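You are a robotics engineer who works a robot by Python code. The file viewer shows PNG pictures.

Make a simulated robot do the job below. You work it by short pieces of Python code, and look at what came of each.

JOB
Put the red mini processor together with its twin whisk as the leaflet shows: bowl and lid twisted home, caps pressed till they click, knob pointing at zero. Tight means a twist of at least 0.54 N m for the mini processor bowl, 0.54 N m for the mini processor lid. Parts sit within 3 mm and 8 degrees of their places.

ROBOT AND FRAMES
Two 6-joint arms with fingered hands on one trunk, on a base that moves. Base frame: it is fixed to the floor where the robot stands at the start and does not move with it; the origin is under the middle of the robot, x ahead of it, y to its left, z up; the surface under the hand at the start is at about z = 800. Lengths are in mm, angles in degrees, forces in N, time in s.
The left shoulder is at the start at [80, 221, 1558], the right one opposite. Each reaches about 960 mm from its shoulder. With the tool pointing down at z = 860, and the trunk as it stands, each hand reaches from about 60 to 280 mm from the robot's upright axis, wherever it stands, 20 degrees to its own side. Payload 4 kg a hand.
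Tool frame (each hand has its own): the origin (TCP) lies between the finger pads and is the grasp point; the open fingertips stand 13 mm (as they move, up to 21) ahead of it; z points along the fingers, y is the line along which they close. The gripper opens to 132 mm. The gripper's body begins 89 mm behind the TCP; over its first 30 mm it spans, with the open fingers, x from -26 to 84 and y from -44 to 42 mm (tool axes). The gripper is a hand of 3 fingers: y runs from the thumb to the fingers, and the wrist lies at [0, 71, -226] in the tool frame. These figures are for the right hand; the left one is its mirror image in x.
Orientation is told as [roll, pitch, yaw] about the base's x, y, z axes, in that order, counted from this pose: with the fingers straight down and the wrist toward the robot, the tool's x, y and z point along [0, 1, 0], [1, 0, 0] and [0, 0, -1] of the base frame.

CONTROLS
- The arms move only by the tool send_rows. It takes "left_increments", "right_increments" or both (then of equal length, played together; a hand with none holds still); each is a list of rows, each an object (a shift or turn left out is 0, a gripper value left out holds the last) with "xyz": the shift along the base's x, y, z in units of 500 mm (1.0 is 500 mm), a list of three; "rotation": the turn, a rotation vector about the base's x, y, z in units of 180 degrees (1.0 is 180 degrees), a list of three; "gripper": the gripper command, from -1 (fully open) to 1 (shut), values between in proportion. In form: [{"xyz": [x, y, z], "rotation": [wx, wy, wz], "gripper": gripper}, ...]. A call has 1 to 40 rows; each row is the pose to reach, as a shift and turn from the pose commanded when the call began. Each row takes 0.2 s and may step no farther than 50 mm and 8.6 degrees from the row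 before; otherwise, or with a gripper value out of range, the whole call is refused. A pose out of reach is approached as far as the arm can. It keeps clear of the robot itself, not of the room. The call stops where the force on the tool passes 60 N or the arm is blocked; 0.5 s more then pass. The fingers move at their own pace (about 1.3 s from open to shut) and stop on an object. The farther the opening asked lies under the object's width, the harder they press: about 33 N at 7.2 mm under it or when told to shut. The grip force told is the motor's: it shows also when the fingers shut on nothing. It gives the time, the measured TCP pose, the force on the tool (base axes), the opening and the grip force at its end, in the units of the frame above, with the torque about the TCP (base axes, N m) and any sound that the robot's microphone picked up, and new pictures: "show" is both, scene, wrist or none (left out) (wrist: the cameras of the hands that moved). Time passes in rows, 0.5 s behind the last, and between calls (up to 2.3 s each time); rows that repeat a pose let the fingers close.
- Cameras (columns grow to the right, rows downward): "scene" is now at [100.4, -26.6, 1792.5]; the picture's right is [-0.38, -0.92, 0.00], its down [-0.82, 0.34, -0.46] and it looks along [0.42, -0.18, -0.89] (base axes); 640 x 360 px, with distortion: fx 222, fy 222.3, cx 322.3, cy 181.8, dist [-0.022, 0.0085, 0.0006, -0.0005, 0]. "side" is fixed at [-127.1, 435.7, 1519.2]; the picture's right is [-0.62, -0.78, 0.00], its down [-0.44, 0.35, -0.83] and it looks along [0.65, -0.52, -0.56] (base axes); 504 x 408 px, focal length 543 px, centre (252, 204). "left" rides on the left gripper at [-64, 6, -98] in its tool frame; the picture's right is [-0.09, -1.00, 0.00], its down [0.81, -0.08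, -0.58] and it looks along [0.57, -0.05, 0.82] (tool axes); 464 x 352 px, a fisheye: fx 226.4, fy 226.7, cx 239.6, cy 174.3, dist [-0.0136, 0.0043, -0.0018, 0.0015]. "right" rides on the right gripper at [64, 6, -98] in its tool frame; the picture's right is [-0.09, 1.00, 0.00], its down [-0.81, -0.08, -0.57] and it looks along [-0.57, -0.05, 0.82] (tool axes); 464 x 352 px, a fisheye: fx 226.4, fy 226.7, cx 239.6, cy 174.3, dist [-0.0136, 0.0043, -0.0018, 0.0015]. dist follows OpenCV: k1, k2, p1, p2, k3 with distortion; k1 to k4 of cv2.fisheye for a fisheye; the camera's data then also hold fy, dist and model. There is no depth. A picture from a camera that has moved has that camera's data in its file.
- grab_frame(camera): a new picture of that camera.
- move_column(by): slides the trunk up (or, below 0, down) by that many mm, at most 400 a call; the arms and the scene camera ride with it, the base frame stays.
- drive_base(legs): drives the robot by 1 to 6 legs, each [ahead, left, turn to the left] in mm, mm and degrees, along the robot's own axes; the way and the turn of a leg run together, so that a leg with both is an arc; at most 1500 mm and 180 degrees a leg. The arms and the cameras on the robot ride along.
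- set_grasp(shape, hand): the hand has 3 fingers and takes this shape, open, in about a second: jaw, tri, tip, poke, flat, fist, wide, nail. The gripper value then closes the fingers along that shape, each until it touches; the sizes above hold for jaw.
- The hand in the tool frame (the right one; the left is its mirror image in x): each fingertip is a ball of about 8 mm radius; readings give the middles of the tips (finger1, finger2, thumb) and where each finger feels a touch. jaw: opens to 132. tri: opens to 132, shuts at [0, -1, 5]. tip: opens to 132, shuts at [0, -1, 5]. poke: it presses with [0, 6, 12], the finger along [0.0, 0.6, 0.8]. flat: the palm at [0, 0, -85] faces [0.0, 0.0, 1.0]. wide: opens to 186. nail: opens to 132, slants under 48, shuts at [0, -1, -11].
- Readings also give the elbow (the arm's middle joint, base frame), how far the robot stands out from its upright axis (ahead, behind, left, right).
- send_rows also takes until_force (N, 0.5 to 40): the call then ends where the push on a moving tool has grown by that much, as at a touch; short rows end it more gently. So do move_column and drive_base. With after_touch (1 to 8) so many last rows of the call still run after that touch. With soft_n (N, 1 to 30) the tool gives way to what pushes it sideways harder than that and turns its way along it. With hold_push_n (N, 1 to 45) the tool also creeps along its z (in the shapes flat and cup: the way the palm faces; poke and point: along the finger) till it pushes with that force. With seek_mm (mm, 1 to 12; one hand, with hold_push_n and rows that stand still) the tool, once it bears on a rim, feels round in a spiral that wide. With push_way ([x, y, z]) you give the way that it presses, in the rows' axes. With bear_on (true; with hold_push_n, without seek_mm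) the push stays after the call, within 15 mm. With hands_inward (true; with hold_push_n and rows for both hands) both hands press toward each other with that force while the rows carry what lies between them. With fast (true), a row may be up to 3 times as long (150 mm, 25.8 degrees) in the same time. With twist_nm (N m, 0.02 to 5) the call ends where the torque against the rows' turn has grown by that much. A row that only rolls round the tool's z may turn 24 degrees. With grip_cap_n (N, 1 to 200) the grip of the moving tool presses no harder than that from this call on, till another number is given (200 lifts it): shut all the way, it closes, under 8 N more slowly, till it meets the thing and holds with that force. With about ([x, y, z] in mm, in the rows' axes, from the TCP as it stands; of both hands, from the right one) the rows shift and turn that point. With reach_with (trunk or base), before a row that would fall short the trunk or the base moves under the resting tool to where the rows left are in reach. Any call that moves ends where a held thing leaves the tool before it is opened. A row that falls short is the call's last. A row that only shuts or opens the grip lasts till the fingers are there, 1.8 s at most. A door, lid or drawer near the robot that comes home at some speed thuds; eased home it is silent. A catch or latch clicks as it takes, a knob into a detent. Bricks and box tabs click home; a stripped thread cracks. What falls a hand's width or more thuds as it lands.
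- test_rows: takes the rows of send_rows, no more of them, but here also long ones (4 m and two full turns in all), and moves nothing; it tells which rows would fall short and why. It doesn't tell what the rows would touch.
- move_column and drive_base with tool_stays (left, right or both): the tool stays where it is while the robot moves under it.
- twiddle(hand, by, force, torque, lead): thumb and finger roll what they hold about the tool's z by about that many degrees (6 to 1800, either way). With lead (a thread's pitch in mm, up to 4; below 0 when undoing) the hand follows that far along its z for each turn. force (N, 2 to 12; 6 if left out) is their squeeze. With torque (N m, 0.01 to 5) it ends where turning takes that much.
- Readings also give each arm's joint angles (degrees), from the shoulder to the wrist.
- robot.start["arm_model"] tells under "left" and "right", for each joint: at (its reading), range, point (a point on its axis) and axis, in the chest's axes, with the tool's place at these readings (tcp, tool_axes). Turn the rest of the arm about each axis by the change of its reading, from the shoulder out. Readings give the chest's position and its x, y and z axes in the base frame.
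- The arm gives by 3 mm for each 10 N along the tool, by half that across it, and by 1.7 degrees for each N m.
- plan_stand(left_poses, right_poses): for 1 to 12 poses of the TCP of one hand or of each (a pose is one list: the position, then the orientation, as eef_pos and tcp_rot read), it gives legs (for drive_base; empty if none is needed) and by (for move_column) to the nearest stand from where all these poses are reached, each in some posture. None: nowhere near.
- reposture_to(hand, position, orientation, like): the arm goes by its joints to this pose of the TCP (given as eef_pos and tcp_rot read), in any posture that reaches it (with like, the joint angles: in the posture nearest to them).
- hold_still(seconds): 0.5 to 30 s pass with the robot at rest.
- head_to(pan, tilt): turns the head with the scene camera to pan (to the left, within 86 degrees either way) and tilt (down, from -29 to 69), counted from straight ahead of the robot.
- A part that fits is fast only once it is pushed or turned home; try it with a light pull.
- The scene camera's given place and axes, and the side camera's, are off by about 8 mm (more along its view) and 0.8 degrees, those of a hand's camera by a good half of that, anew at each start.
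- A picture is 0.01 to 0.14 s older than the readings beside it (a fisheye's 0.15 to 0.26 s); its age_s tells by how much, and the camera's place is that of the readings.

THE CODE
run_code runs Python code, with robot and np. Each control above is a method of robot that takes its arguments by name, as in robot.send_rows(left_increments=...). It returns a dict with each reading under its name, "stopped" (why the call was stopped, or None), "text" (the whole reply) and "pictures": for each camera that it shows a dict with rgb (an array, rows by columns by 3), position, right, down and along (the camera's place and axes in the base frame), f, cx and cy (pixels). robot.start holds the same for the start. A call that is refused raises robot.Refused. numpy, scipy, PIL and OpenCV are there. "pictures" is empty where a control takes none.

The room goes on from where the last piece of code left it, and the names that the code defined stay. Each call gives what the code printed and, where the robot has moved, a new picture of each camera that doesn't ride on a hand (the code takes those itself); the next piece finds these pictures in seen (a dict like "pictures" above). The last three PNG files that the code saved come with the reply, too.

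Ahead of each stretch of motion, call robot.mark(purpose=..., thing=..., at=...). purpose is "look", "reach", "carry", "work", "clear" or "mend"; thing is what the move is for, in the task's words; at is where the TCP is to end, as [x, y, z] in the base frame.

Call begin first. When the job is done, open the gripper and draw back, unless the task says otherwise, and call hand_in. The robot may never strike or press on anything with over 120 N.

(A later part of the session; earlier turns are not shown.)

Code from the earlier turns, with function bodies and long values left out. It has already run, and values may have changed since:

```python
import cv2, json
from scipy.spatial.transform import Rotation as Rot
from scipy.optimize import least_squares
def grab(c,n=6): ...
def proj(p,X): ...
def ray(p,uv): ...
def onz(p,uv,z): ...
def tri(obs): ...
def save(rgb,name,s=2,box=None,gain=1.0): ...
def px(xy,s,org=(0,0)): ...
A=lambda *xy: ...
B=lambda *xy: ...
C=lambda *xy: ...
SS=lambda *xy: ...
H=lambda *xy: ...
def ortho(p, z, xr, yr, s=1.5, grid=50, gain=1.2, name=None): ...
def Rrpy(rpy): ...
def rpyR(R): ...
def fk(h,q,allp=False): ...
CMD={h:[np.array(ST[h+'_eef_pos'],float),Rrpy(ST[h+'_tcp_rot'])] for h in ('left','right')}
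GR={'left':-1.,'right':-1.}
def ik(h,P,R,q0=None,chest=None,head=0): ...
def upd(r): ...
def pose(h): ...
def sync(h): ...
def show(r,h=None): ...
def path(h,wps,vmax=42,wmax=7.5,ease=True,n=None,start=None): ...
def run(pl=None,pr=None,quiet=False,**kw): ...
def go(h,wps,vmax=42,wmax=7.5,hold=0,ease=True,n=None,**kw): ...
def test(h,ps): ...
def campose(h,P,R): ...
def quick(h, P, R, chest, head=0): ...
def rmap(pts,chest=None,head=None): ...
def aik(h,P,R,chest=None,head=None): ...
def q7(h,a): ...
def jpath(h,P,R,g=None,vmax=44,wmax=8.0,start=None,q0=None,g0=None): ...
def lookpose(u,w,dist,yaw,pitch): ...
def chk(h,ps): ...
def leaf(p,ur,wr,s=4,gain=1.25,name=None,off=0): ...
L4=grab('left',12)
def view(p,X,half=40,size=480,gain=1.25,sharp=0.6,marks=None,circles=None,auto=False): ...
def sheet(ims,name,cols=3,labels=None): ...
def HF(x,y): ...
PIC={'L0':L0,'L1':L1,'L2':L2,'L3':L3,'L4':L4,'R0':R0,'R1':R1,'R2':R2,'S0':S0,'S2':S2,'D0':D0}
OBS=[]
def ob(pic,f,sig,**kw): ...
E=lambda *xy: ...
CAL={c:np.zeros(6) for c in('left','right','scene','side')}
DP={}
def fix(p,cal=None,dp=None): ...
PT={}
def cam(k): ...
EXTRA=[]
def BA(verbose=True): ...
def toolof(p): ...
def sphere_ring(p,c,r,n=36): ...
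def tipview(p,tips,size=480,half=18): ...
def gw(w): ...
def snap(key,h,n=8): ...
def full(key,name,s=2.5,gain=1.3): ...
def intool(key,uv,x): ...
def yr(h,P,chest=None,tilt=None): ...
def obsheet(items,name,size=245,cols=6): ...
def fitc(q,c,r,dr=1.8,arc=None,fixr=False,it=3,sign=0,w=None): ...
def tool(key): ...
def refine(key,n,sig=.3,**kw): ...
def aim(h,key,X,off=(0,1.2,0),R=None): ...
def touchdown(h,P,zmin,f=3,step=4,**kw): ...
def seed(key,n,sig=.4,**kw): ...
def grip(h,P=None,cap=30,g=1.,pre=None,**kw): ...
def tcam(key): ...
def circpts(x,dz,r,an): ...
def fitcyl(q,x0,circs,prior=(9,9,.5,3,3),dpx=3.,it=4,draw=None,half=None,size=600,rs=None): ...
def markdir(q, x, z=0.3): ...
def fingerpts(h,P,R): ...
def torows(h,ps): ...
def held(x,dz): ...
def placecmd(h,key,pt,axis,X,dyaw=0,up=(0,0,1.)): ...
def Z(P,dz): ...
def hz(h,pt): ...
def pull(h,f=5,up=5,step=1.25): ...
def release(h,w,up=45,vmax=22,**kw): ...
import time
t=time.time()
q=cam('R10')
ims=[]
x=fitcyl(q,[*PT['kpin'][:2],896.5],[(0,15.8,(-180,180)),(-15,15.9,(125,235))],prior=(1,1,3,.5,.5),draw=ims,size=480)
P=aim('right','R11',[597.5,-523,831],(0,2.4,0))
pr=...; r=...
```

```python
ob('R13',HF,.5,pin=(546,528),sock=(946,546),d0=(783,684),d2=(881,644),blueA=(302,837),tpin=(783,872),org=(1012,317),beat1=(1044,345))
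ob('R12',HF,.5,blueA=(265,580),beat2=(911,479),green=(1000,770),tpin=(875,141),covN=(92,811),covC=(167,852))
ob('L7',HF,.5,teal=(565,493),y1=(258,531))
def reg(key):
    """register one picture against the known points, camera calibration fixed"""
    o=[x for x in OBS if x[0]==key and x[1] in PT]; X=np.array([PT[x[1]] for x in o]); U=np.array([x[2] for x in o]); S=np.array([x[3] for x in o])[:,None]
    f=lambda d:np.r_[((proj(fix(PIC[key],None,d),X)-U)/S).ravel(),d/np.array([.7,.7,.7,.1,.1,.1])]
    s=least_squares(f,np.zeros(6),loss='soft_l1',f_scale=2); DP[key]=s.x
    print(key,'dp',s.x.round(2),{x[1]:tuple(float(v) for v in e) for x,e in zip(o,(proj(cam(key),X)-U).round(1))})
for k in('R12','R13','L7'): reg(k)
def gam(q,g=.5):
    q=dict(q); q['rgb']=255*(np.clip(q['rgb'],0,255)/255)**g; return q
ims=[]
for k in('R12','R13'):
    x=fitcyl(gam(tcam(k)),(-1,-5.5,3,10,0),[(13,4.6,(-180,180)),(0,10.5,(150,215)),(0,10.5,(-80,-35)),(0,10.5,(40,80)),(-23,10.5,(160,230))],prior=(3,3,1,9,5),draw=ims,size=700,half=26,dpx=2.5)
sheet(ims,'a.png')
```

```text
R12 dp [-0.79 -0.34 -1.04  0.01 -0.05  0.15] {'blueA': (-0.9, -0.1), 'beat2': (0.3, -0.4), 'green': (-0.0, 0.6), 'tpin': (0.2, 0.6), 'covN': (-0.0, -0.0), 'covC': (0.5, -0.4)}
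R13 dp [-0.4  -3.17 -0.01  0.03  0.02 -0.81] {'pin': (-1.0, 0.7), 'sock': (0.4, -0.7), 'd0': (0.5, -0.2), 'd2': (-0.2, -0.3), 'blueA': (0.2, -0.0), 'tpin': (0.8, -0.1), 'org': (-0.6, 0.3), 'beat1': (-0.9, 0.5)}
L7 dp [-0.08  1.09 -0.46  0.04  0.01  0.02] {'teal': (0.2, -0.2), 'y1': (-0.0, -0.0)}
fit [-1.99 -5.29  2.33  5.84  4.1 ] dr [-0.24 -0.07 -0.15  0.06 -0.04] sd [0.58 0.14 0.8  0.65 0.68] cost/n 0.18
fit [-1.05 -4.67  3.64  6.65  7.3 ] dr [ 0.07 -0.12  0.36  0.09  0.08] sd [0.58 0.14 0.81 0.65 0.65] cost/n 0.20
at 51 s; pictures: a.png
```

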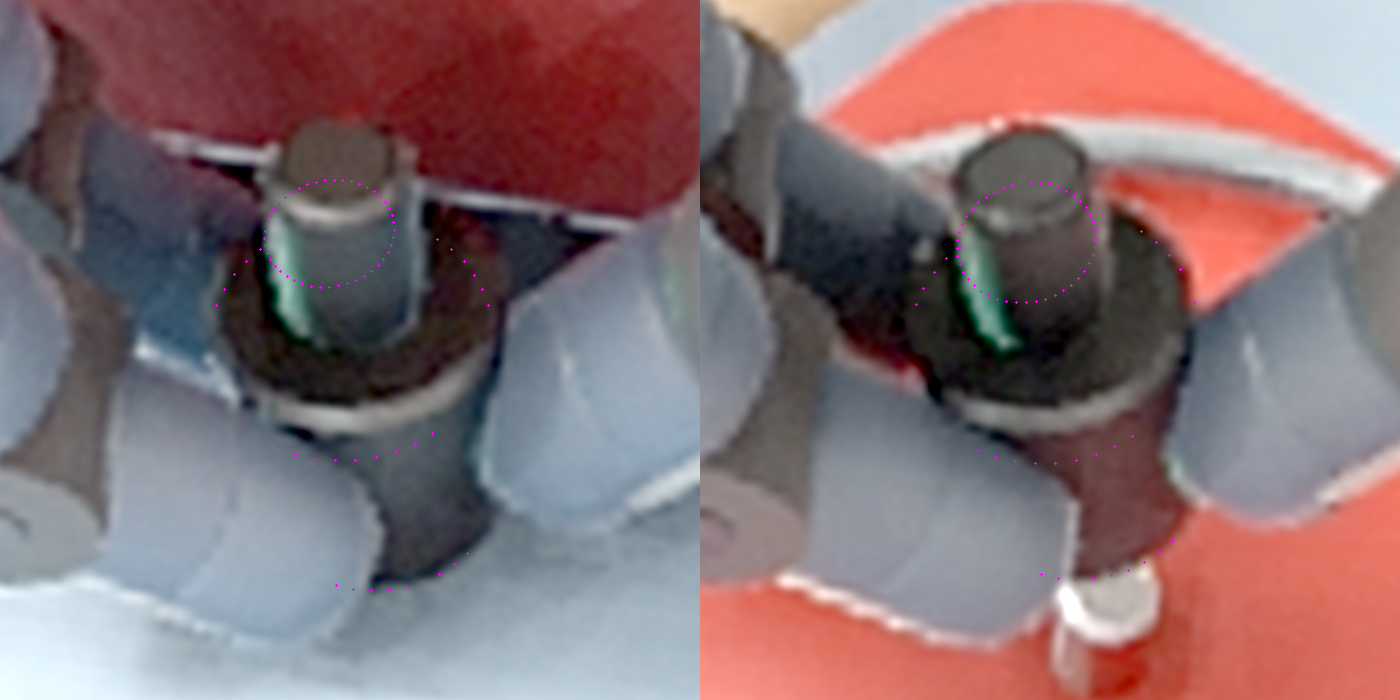

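```python
old=PIC['R13']; new=snap('R14','right',10); print(old['age_s'],new['age_s'],old['position'],new['position'])
def track(src,dst,uv,h=6):
    a=cv2.cvtColor(src['rgb'].astype(np.float32),cv2.COLOR_RGB2GRAY); b=cv2.cvtColor(dst['rgb'].astype(np.float32),cv2.COLOR_RGB2GRAY)
    p,st,_=cv2.calcOpticalFlowPyrLK(a.astype(np.uint8),b.astype(np.uint8),np.array([uv],np.float32),None,winSize=(13,13),maxLevel=1); return p[0]
for o in [x for x in OBS if x[0]=='R13']:
    u=track(old,new,o[2]); OBS.append(('R14',o[1],u.astype(float),.5)); print(o[1],(u-o[2]).round(1))
OBS[:]=[x for x in OBS if x[0]!='R13']; reg('R14')
def unview(q,ctr,half,size,uv):
    d=np.array(ctr,float)-q['position']; D=np.linalg.norm(d); d/=D; r=np.cross(d,[0,0,1.]); r/=np.linalg.norm(r); dn=np.cross(d,r)
    return proj(q,np.array(ctr,float)+(uv[0]-size/2)*2*half/size*r+(uv[1]-size/2)*2*half/size*dn)
x=fitcyl(gam(tcam('R14')),(-3.6,-5.5,4.5,9,-4),[(13,4.8,(-180,180)),(0,10.5,(150,215)),(0,10.5,(-80,-35)),(0,10.5,(40,80)),(-23,10.5,(170,240))],prior=(3,3,1.5,9,9),draw='a.png',size=800,half=26,dpx=3)
```

```text
R14 tcp [ 572.2 -414.6  943.4] read-cam [-1.1 -1.2  0.6] tcp-cmd [ 1.2 -1.6 -1.6]
0.178 0.178 [ 603.49779525 -470.13444181 1041.76847226] [ 603.49779525 -470.13444181 1041.76847226]
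pin [-0. -0.]
sock [-0.1  0. ]
d0 [0.1 0. ]
d2 [-0. -0.]
blueA [-0. -0.]
tpin [-0.  -0.1]
org [0.  0.1]
beat1 [-0.  -0.1]
R14 dp [-0.4  -3.13 -0.02  0.03  0.02 -0.81] {'pin': (-1.0, 0.6), 'sock': (0.4, -0.7), 'd0': (0.5, -0.3), 'd2': (-0.2, -0.2), 'blueA': (0.3, -0.0), 'tpin': (0.8, -0.0), 'org': (-0.6, 0.2), 'beat1': (-0.9, 0.5)}
fit [-4.27 -5.18  3.58  7.07 -3.57] dr [ 0.14 -0.27  0.02 -0.06  0.02] sd [0.61 0.11 0.79 0.56 0.67] cost/n 0.06
at 51 s; pictures: a.png
```

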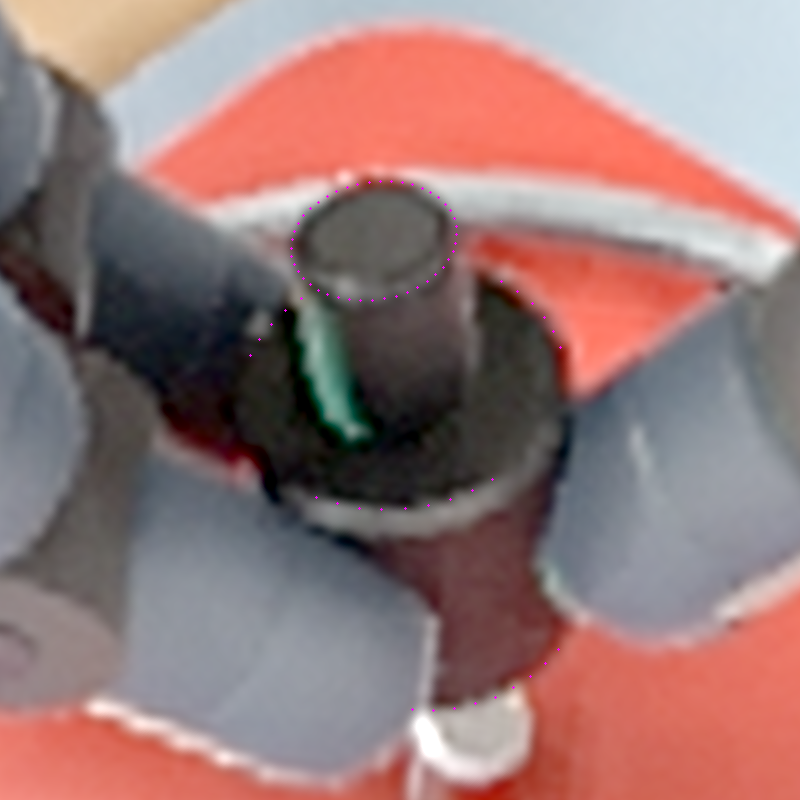

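```python
LAG={'L1','R1','L3','L4','L5','R3','L6','R4','R7','R10','R11','R13','R14','L7'}
def dpsig(k): return np.full(6,.01) if k[0]=='D' else (np.array([1.8,1.8,1.5,.2,.2,.5]) if k in LAG else np.array([.6,.6,.6,.08,.08,.1]))
def reg(key,quiet=False):
    o=[x for x in OBS if x[0]==key and x[1] in PT]; X=np.array([PT[x[1]] for x in o]); U=np.array([x[2] for x in o]); S=np.array([x[3] for x in o])[:,None]
    f=lambda d:np.r_[((proj(fix(PIC[key],None,d),X)-U)/S).ravel(),d/(dpsig(key)*1.3)]
    s=least_squares(f,np.zeros(6),loss='soft_l1',f_scale=2); DP[key]=s.x
    if not quiet: print(key,'dp',s.x.round(2),{x[1]:tuple(float(v) for v in e) for x,e in zip(o,(proj(cam(key),X)-U).round(1))})
def BA(verbose=1):
    from scipy.sparse import lil_matrix
    names=sorted({o[1] for o in OBS if sum(x[1]==o[1] for x in OBS)>=2}); pics=sorted({o[0] for o in OBS if o[1] in names}); cams=list(CAL)
    for n in names:
        if n not in PT: PT[n]=tri([(cam(o[0]),o[2]) for o in OBS if o[1]==n])[0]
    by={k:[o for o in OBS if o[0]==k and o[1] in names] for k in pics}; ni={n:i for i,n in enumerate(names)}
    dat={k:(np.array([ni[o[1]] for o in by[k]]),np.array([o[2] for o in by[k]]),np.array([o[3] for o in by[k]])[:,None]) for k in pics}
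    x=np.r_[np.concatenate([CAL[c] for c in cams]),np.concatenate([DP.get(k,np.zeros(6)) for k in pics]),np.concatenate([PT[n] for n in names])]
    o2=24+6*len(pics); n=len(x)
    def un(x): return dict(zip(cams,x[:24].reshape(-1,6))),dict(zip(pics,x[24:o2].reshape(-1,6))),dict(zip(names,x[o2:].reshape(-1,3)))
    pri=np.r_[np.concatenate([np.array([3.5,3.5,6,.45,.45,.45]) if k in('left','right') else np.array([6,6,12,.7,.7,.7]) for k in cams]),np.concatenate([dpsig(k) for k in pics])]
    for it in range(6):
        Hh=np.zeros((n,n)); g=np.zeros(n); cost=0; Pn=x[o2:].reshape(-1,3)
        for j,k in enumerate(pics):
            ii,U,S=dat[k]; ci=cams.index(PIC[k]['name']); idx=np.r_[6*ci:6*ci+6,24+6*j:30+6*j]; v=x[idx]
            fr=lambda v,X:((proj(fix(PIC[k],v[:6],v[6:]),X)-U)/S).ravel()
            e=fr(v,Pn[ii]); J=np.zeros((len(e),n))
            for a in range(12): d=np.zeros(12); d[a]=1e-3; J[:,idx[a]]=(fr(v+d,Pn[ii])-e)/1e-3
            for a in range(3): d=np.zeros(3); d[a]=1e-3; J[np.arange(len(e)),o2+3*np.repeat(ii,2)+a]=(fr(v,Pn[ii]+d)-e)/1e-3
            w=1/(1+e*e/4); Hh+=J.T@(J*w[:,None]); g+=J.T@(w*e); cost+=(w*e*e).sum()/2
        Hh[np.arange(o2),np.arange(o2)]+=1/pri**2; g[:o2]+=x[:o2]/pri**2
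        for gfun in EXTRA:
            e=gfun(*un(x)); J=np.zeros(n)
            for a in range(n): d=x.copy(); d[a]+=1e-3; J[a]=(gfun(*un(d))-e)/1e-3
            Hh+=np.outer(J,J); g+=J*e
        dx=np.linalg.solve(Hh+1e-6*np.eye(n),-g); x=x+dx
        if np.abs(dx).max()<.02: break
    c,d,P=un(x); CAL.update(c); DP.update(d); PT.update(P); sd=un(np.sqrt(np.diag(np.linalg.inv(Hh+1e-6*np.eye(n)))))
    if verbose:
        print('cost',round(cost,1),'n',len(OBS))
        for k in cams[:2]: print(k,CAL[k].round(2),sd[0][k].round(2))
        for o in OBS:
            if o[1] in names:
                e=proj(cam(o[0]),PT[o[1]])-o[2]
                if np.abs(e).max()>2.5*o[3]: print('  res',o[0],o[1],e.round(1))
t=time.time(); BA(); print(time.time()-t)
for n in('pin','tpin','kpin','teal','d0'): print(n,PT[n].round(1))
xc=fitcyl(gam(tcam('R14')),x,[(13,4.8,(-180,180)),(0,10.3,(150,215)),(0,10.5,(-80,-35)),(0,10.5,(40,80)),(-23,10.5,(170,240))],prior=(3,3,1,9,9),dpx=2)
cp,ca=held(xc,-23)
# rotation of the hand is taken from the settled reading, position from the commanded pose
def place0(h,pt,axis,X,dyaw=0):
    Pc,Rc=CMD[h]; a=Rc@axis; D=Rot.from_euler('z',dyaw,degrees=True).as_matrix()@Rot.from_rotvec(np.cross(a,[0,0,1.])).as_matrix()
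    return np.array(X,float)-D@Rc@pt,D@Rc
Pk,Rk=place0('right',cp,ca,Z(PT['pin'],7)); print(Pk,rpyR(Rk))
p=path('right',[(Pk,Rk)],vmax=12,wmax=3.5); assert chk('right',p)
robot.mark(purpose='carry',thing='black drive coupling onto the drive shaft',at=list(Z(Pk,-22)))
run(None,p+[p[-1]]*2); snap('R15','right'); full('R15','a.png')
```

```text
cost 53.1 n 216
left [-1.67  4.37 -3.56 -0.11  0.07  0.13] [1.14 1.43 1.35 0.2  0.19 0.15]
right [-4.73 -1.51 -9.11 -0.14  0.48 -0.48] [0.64 0.75 1.11 0.09 0.11 0.12]
0.49358034133911133
pin [ 570.4 -412.2  897.2]
tpin [ 678.  -473.8  889.4]
kpin [ 682.  -421.4  889. ]
teal [489.7 141.4 823.3]
d0 [ 656.3 -419.7  882. ]
fit [-4.24 -5.59  3.82  7.16 -3.72] dr [ 0.17 -0.09  0.05 -0.03  0.02] sd [0.52 0.11 0.68 0.56 0.64] cost/n 0.06
[ 576.80453344 -412.59218666  922.45659746] [  -3.73195813   -7.13065817 -144.76739031]
right reach margin 239 bend max 92 roll 151..152
t=52.7 stop=None
 right pos [577.1, -412.7, 922.1] rot [-3.5, -7.0, -144.8] F [-0.6, 0.2, 0.0] T [0.0, 0.03, 0.0] w 11.9 g 21.3 q [-4.5, 9.4, 0.0, 109.0, 20.6, -91.6, 152.2]
  left_mean force: [0.1, -0.01, -0.41]
  right_mean force: [-0.06, -0.01, -0.95]
  right_touch: [[6.7, 9.7, 6.1], [-8.5, 13.0, 5.4], [-1.3, -5.9, 4.0]]
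  right joints allow a turn about the tool's z of: [20.0, -50.0]
R15 tcp [ 578.  -412.6  922.1] read-cam [-1.7 -0.2 -0.1] tcp-cmd [ 1.2 -0.  -0.3]
at 53 s; pictures: scene, side, a.png
```

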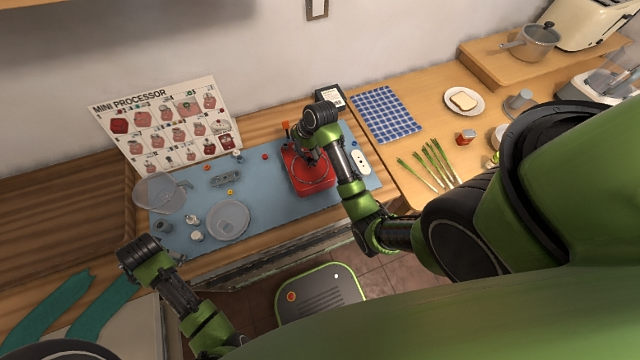

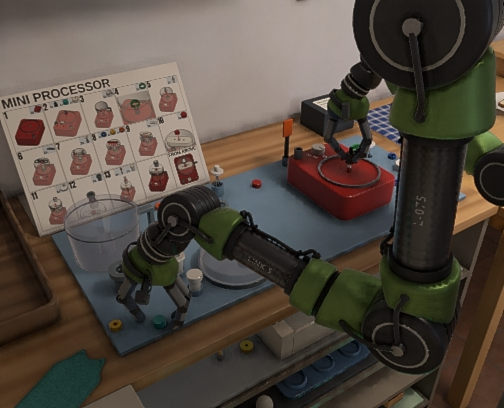

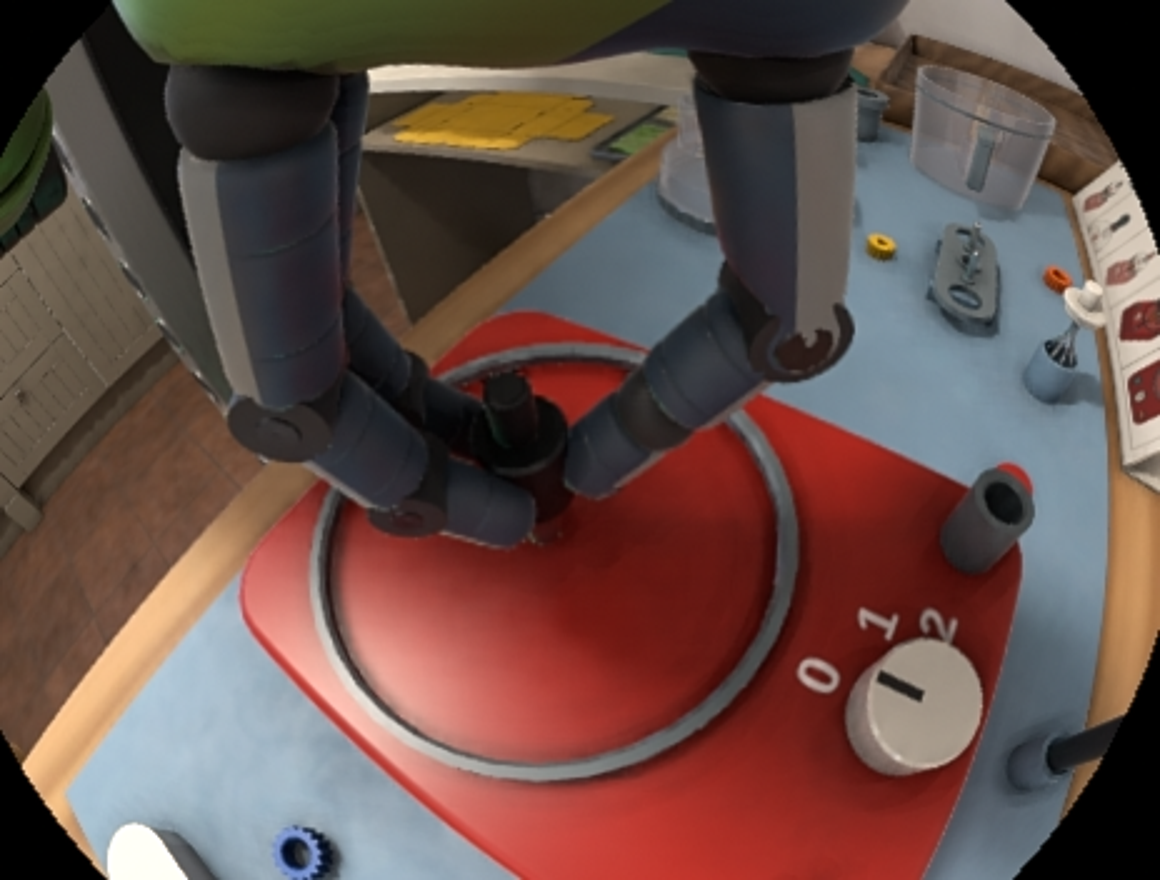

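```python
ob('R15',HF,.5,sock=(1006,499),d0=(819,675),y2=(882,243),org=(1059,277),blueA=(298,853),beat1=(1091,289))
reg('R15')
for k in('R15','R14','R2'):
    x=fitcyl(cam(k),[*PT['pin'][:2],887],[(0,67.5,(60,300) if k!='R2' else(-180,180),-1,[0,1,1]),(0,63,(60,300) if k!='R2' else(-180,180),1,[0,1,1])],prior=(9,9,.3,.1,.1),rs=2,draw='a.png' if k=='R15' else None,half=90,size=900)
xc=fitcyl(gam(tcam('R15')),xc,[(13,4.8,(-180,180)),(0,10.3,(150,215)),(0,10.5,(-80,-35)),(0,10.5,(40,80))],prior=(3,3,1,1,1),dpx=2)
cp,ca=held(xc,-23); Pm,Rm=tool('R15'); print('bottom',Pm+Rm@cp,'axis',Rm@ca,PT['pin'])
```

```text
R15 dp [-0.29 -0.31  0.32  0.05 -0.01 -0.01] {'sock': (0.6, -0.0), 'd0': (-0.1, 0.1), 'y2': (0.2, 0.2), 'org': (-0.1, 0.2), 'blueA': (0.1, -0.2), 'beat1': (-1.4, -0.1)}
fit [ 573.49 -410.43  887.01    0.01    0.01] dr [ 0.76 -0.13] sd [0.24 0.24 0.3  0.1  0.1 ] cost/n 0.12
fit [ 573.74 -411.23  887.      0.02    0.01] dr [ 0.78 -0.31] sd [0.22 0.3  0.3  0.1  0.1 ] cost/n 0.13
fit [ 570.44 -411.79  887.05   -0.05   -0.  ] dr [4.06 3.55] sd [0.25 0.3  0.3  0.09 0.09] cost/n 0.11
fit [-4.23 -5.41  3.96  6.3  -2.43] dr [ 0.21 -0.1   0.09  0.19] sd [0.64 0.14 0.75 0.62 0.64] cost/n 0.12
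bottom [ 570.96143942 -412.1616825   904.32600258] axis [ 0.02069551 -0.00950593  0.99974063] [ 570.40244708 -412.24086815  897.20912121]
at 53 s; pictures: a.png
```

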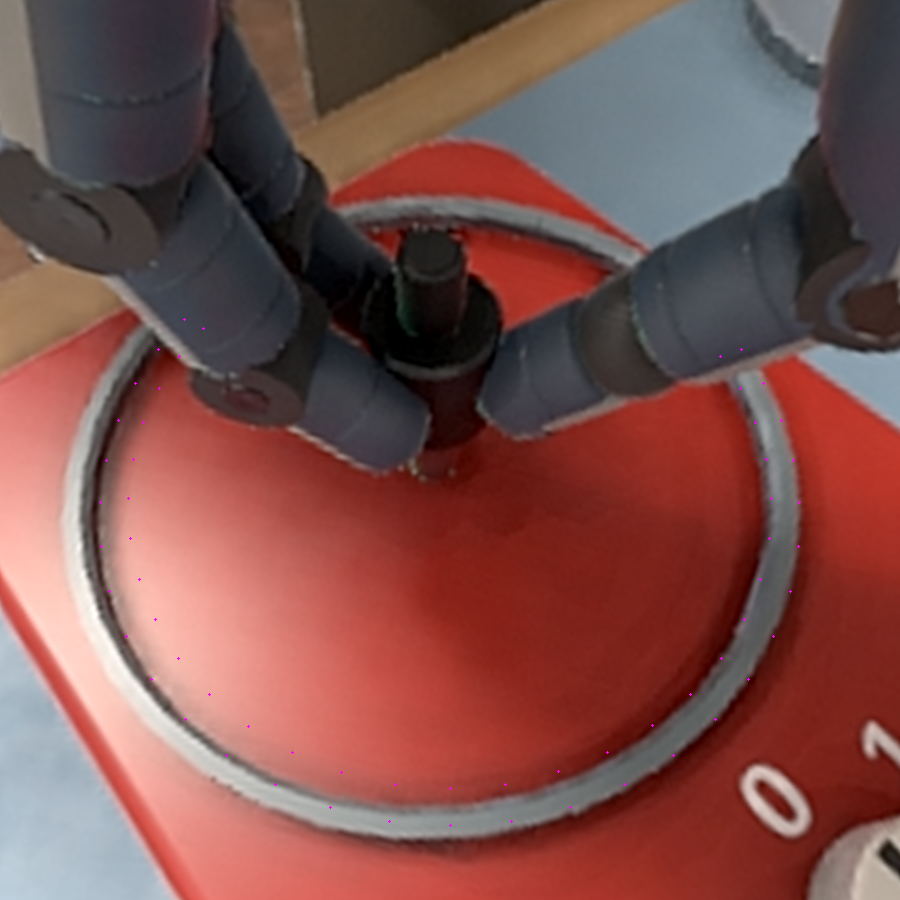

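```python
P=CMD['right'][0]+[-0.5,0,0]
r=touchdown('right',P,P[2]-30,6,3); print('bottom',hz('right',cp))
snap('R16','right'); full('R16','a.png')
```

```text
t=54.9 stop=stopped in row 8 (right hand): the force on the tool changed by as much as was asked; the commanded pose now lies on the row's line, as far along as the tool got
 right pos [575.8, -412.1, 904.6] rot [-3.7, -7.0, -144.8] F [-2.3, 1.6, 1.4] T [0.0, 0.03, -0.02] w 11.9 g 21.8 q [-4.5, 8.3, 0.0, 107.3, 20.6, -88.9, 151.2]
  right_touch: [[7.2, 8.0, 4.5], [-7.5, 13.0, 4.1], [-0.9, -6.7, 4.4]]
  right joints allow a turn about the tool's z of: [20.0, -50.0]
  stopped in row 8 (right hand): the force on the tool changed by as much as was asked; the commanded pose now lies on the row's line, as far along as the tool got
bottom [ 569.  -411.4  886.5]
R16 tcp [ 576.7 -412.5  904.6] read-cam [-1.8  0.8  0.1] tcp-cmd [ 0.9 -0.4 -0. ]
at 55 s; pictures: scene, side, a.png
```

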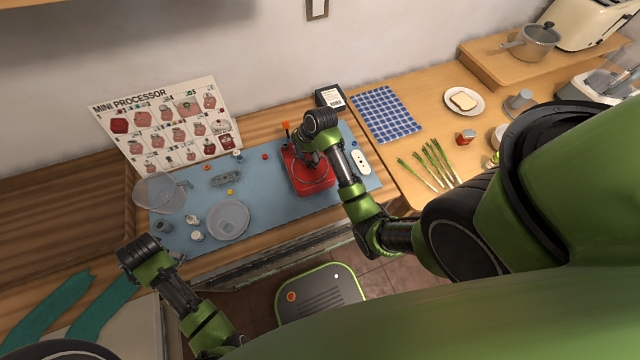

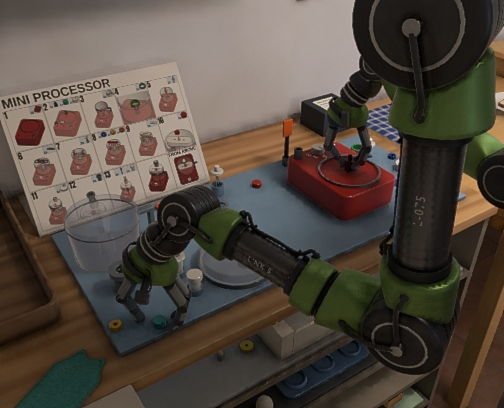

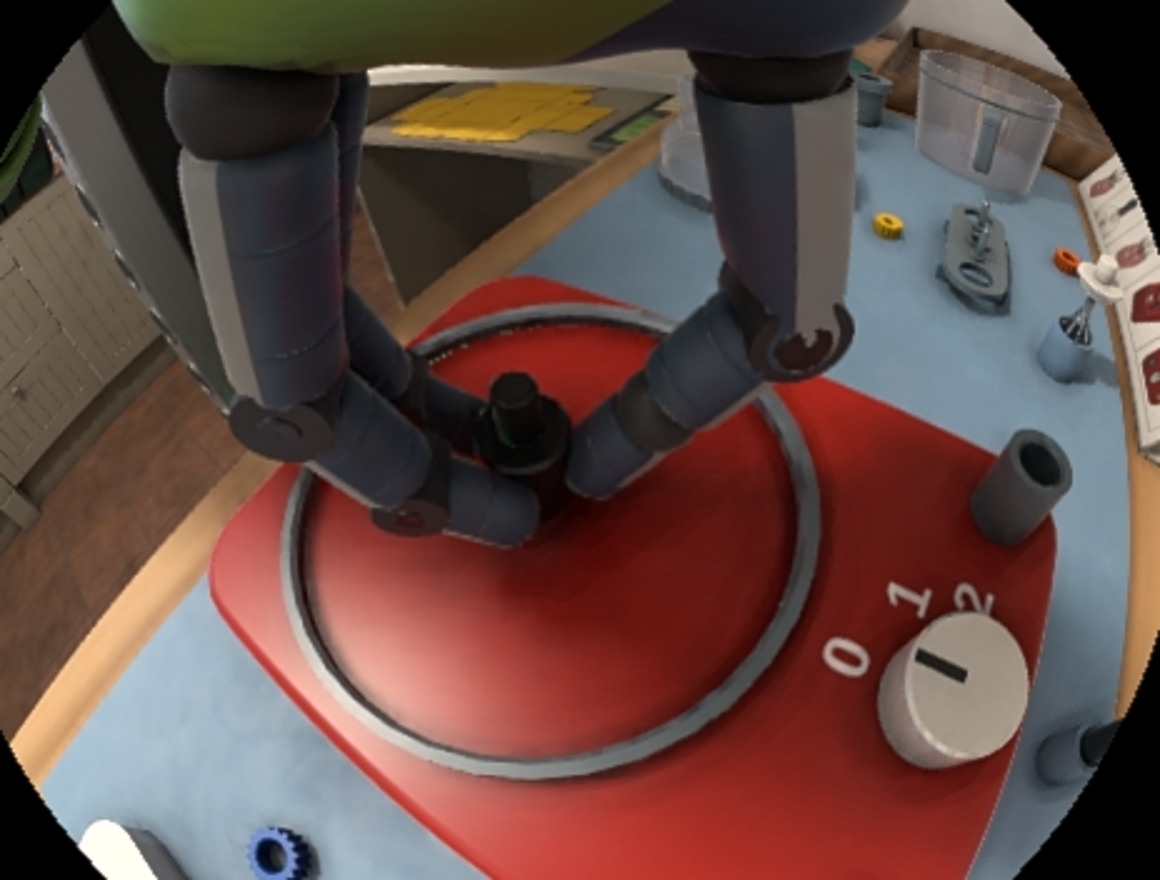

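```python
def push(h,f,n=6,dxy=(0,0),**kw):
    P,R=CMD[h]; ps=[[P+[dxy[0],dxy[1],0],R,GR[h]]]*n
    return run(ps if h=='left' else None,ps if h=='right' else None,hold_push_n=f,push_way=[0,0,-1],**kw)
robot.mark(purpose='work',thing='press the drive coupling home',at=list(Z(CMD['right'][0],-4)))
r=push('right',14,7); print('bottom',hz('right',cp)); print(r['text'][-400:])
snap('R17','right'); full('R17','a.png')
```

```text
t=56.5 stop=None
 right pos [575.4, -411.7, 901.7] rot [-3.6, -6.8, -144.9] F [-3.7, 2.0, 13.0] T [0.0, 0.06, -0.03] w 12.5 g 22.0 q [-4.4, 8.2, 0.0, 106.8, 20.7, -88.2, 150.9]
  left_mean force: [0.13, -0.03, -0.19]
  right_mean force: [-2.51, 1.9, 11.02]
  right_touch: [[7.2, 7.8, 5.9], [-8.1, 13.3, 3.9], [-1.0, -6.3, 4.5]]
  right joints allow a turn about the tool's z of: [20.0, -50.0]
bottom [ 568.7 -411.   883.5]
-88.2, 150.9]
right_elbow: [222.7, -449.5, 1024.9]
right joints allow a turn about the tool's z of: [20.0, -50.0]
trunk travel left (down, up): [-642.0, 198.0]
robot x, y, heading: [66.9, -226.8, -4.6]
stands out: [595.0, 290.0, 460.0, 297.0]
chest position: [68.0, -223.5, 1388.8]
chest axes: [[0.9973, -0.073, -0.0001], [0.073, 0.9973, -0.0009], [0.0002, 0.0009, 1.0]]
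head pan, tilt: [-22.4, 62.5]
R17 tcp [ 576.  -412.2  901.7] read-cam [-1.2  1.   0.1] tcp-cmd [ 0.6 -0.5 -0. ]
at 57 s; pictures: scene, side, a.png
```

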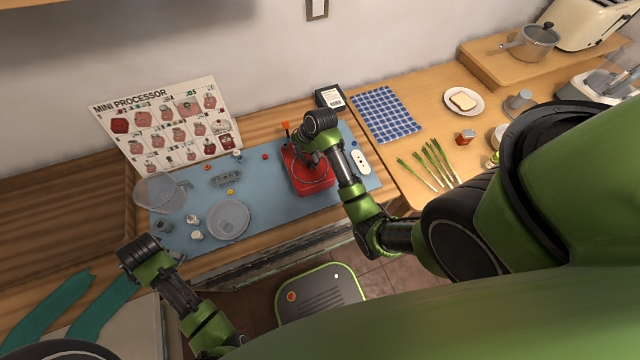

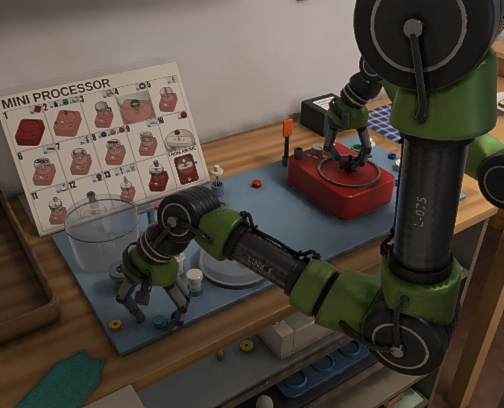

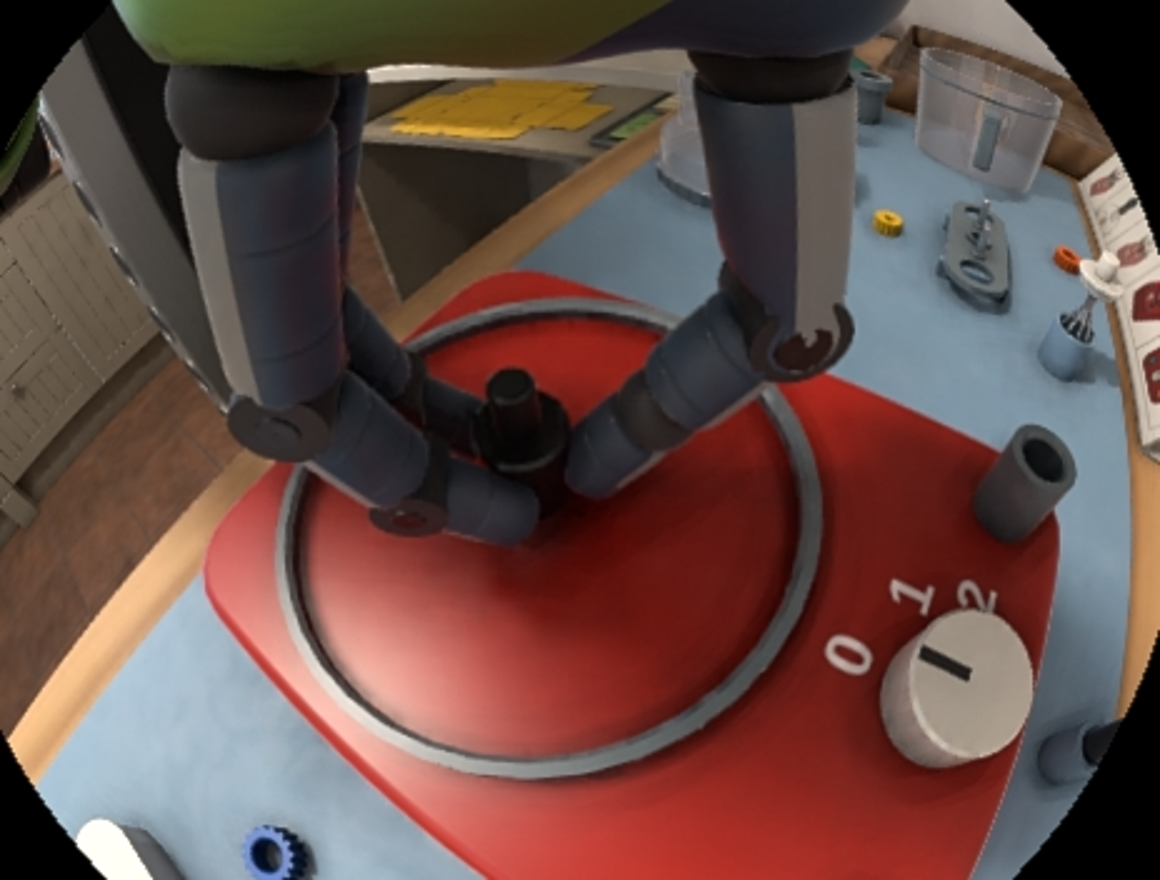

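```python
ob('R16',HF,.5,sock=(1041,461),d0=(847,657),y2=(889,222),org=(1068,259),blueA=(274,854))
ob('R17',HF,.5,sock=(1044,456),d0=(850,654),y2=(889,219),org=(1068,257),blueA=(270,853))
ims=[]
for k in('R16','R17'):
    reg(k)
    x=fitcyl(cam(k),[*PT['pin'][:2],887],[(0,71.5,(70,290),-1,[-.5,1,1]),(0,66.5,(70,290),1,[-.5,1,1])],prior=(9,9,.3,.1,.1),rs=1,dpx=2.5)
    x=fitcyl(gam(cam(k)),[*PT['pin'][:2],907],[(13,4.9,(-180,180)),(0,10.3,(150,215)),(0,10.5,(-80,-35)),(0,10.5,(40,80))],prior=(.3,.3,5,1,1),dpx=3,draw=ims,size=700)
sheet(ims,'a.png')
```

```text
R16 dp [-0.4  -0.24 -0.11 -0.03 -0.    0.04] {'sock': (0.3, -0.0), 'd0': (0.1, 0.3), 'y2': (0.0, 0.0), 'org': (-0.4, -0.1), 'blueA': (0.1, -0.5)}
fit [ 569.39 -411.62  887.07   -0.01    0.01] dr [0.72 0.52] sd [0.19 0.2  0.29 0.1  0.1 ] cost/n 0.12
fit [ 570.84 -411.73  909.15    0.06    2.43] dr [ 0.06 -0.16  0.09  0.06] sd [0.22 0.22 0.33 0.61 0.61] cost/n 0.12
R17 dp [ 0.21 -0.53  0.44 -0.04 -0.03  0.06] {'sock': (0.1, -0.0), 'd0': (0.1, 0.3), 'y2': (0.1, 0.0), 'org': (-0.4, -0.0), 'blueA': (0.2, -0.7)}
fit [ 569.48 -411.87  887.06   -0.01    0.01] dr [0.56 0.56] sd [0.2  0.2  0.29 0.1  0.1 ] cost/n 0.10
fit [ 570.6  -411.96  908.03    0.43    1.72] dr [ 0.05 -0.2   0.11  0.08] sd [0.22 0.22 0.32 0.59 0.6 ] cost/n 0.07
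at 57 s; pictures: a.png
```

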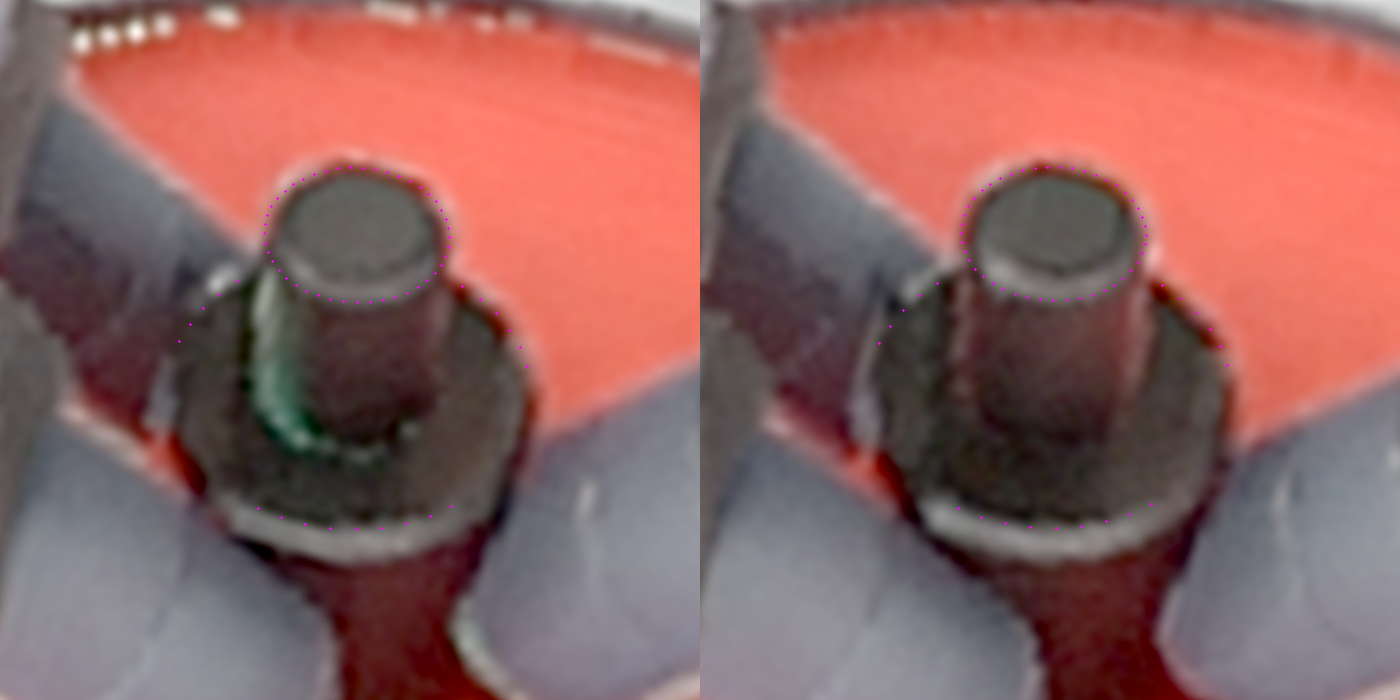

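```python
def release(h,w,up=45,vmax=22,to=None,hold=2,**kw):
    P,R=CMD[h]; g=gw(w)
    ps=[[P,R,g],[P,R,g]]; GR[h]=g
    ps+=path(h,[(Z(P,up),None,None)]+(to or []),vmax=vmax); ps+=[ps[-1]]*hold
    assert chk(h,ps)
    return run(ps if h=='left' else None,ps if h=='right' else None,**kw)
robot.mark(purpose='clear',thing='black drive coupling',at=[585,-480,965])
release('right',40,42,26,to=[((588,-485,962),[0,0,205])])
snap('R18','right'); snap('D5','side',12); full('R18','a.png')
sheet([view(cam('R18'),Z(PT['pin'],0),30,700,auto=True,circles=[(*PT['pin'][:2],z,10.5) for z in(882,908)]),view(cam('D5'),Z(PT['pin'],0),30,700,auto=True,circles=[(*PT['pin'][:2],z,10.5) for z in(882,908)])],'b.png')
```

```text
right reach margin 230 bend max 94 roll 151..153
t=60.5 stop=None
 right pos [589.3, -487.6, 956.1] rot [-0.1, -0.6, -155.1] F [0.1, -0.6, -0.5] T [0.0, 0.01, 0.01] w 41.4 g 0.0 q [5.2, 8.6, 0.0, 115.1, 21.0, -89.4, 152.2]
  left_mean force: [0.13, -0.13, -0.16]
  right_mean force: [-0.46, -0.23, -0.08]
  right joints allow a turn about the tool's z of: [20.0, -50.0]
R18 tcp [ 589.3 -487.7  956. ] read-cam [0.  0.1 0.2] tcp-cmd [ 1.3 -2.7 -6. ]
at 61 s; pictures: scene, side, a.png, b.png
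```

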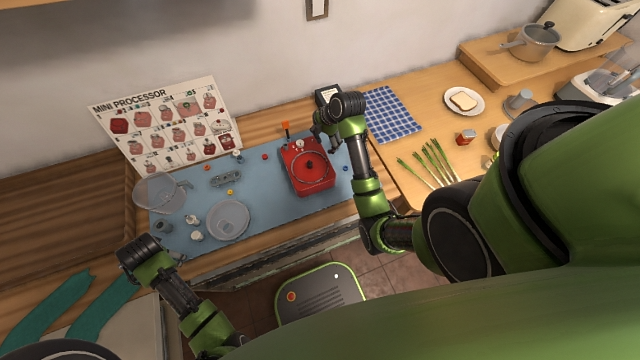

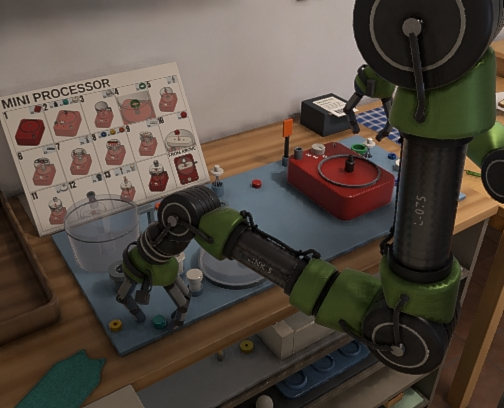

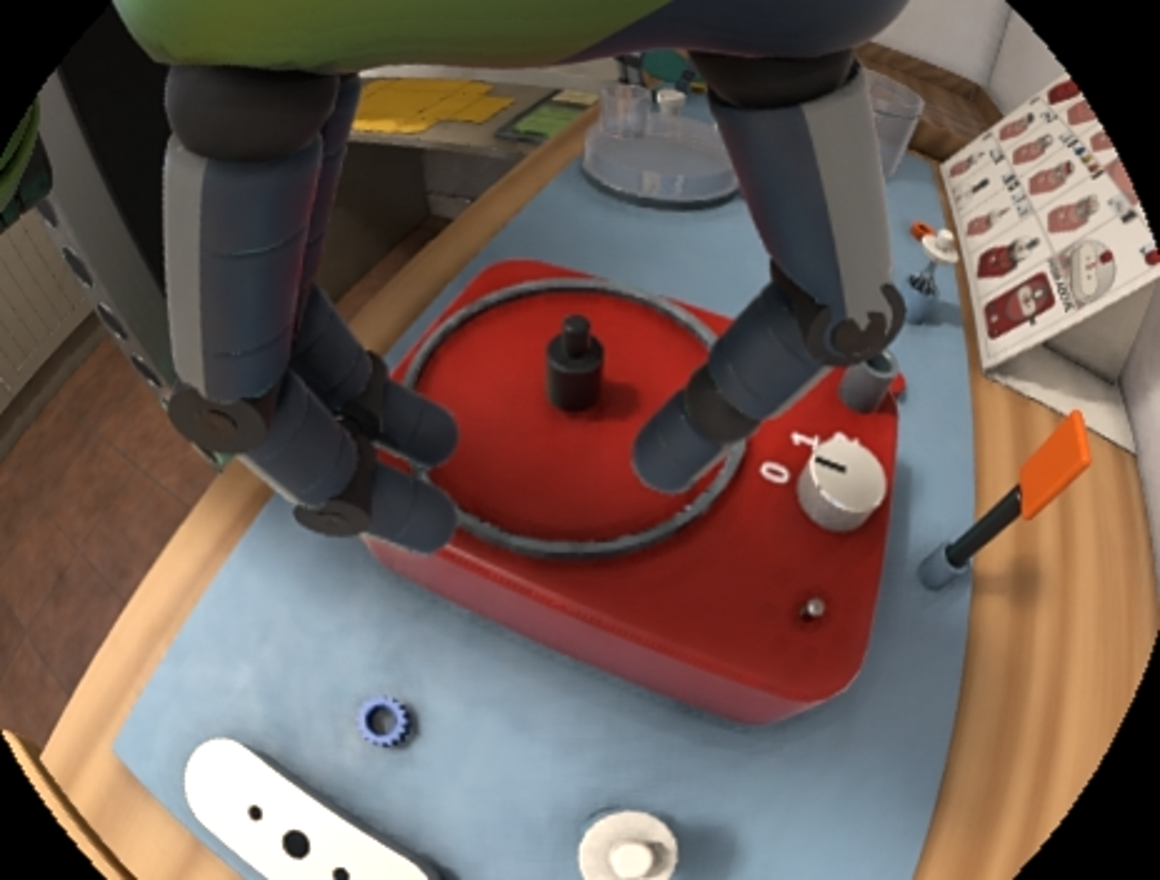

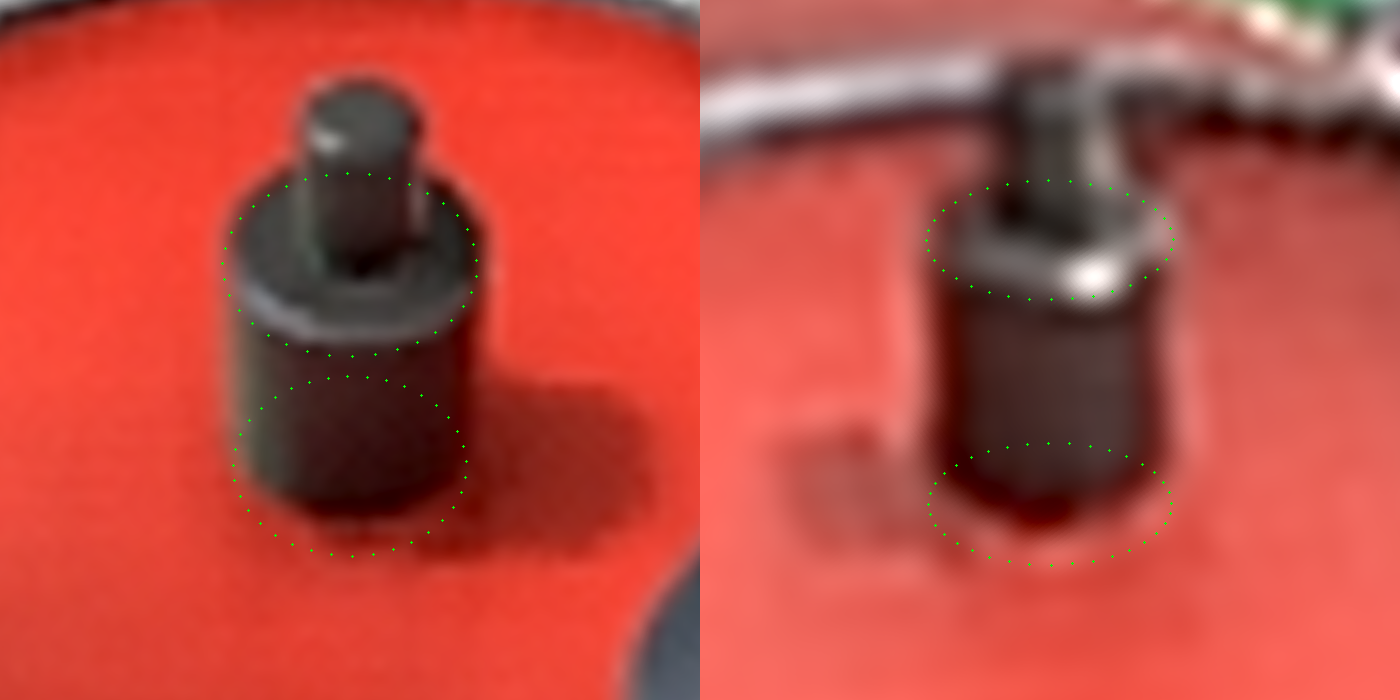

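```python
sync('right')
leaf(L4,(35,130),(20,95),14,name='a.png',gain=1.3); leaf(PIC['L5'],(-50,130),(20,105),8,name='b.png',gain=1.3); leaf(L4,(125,215),(20,100),14,name='c.png',gain=1.1)
```

```text
at 61 s; pictures: a.png, b.png, c.png
```

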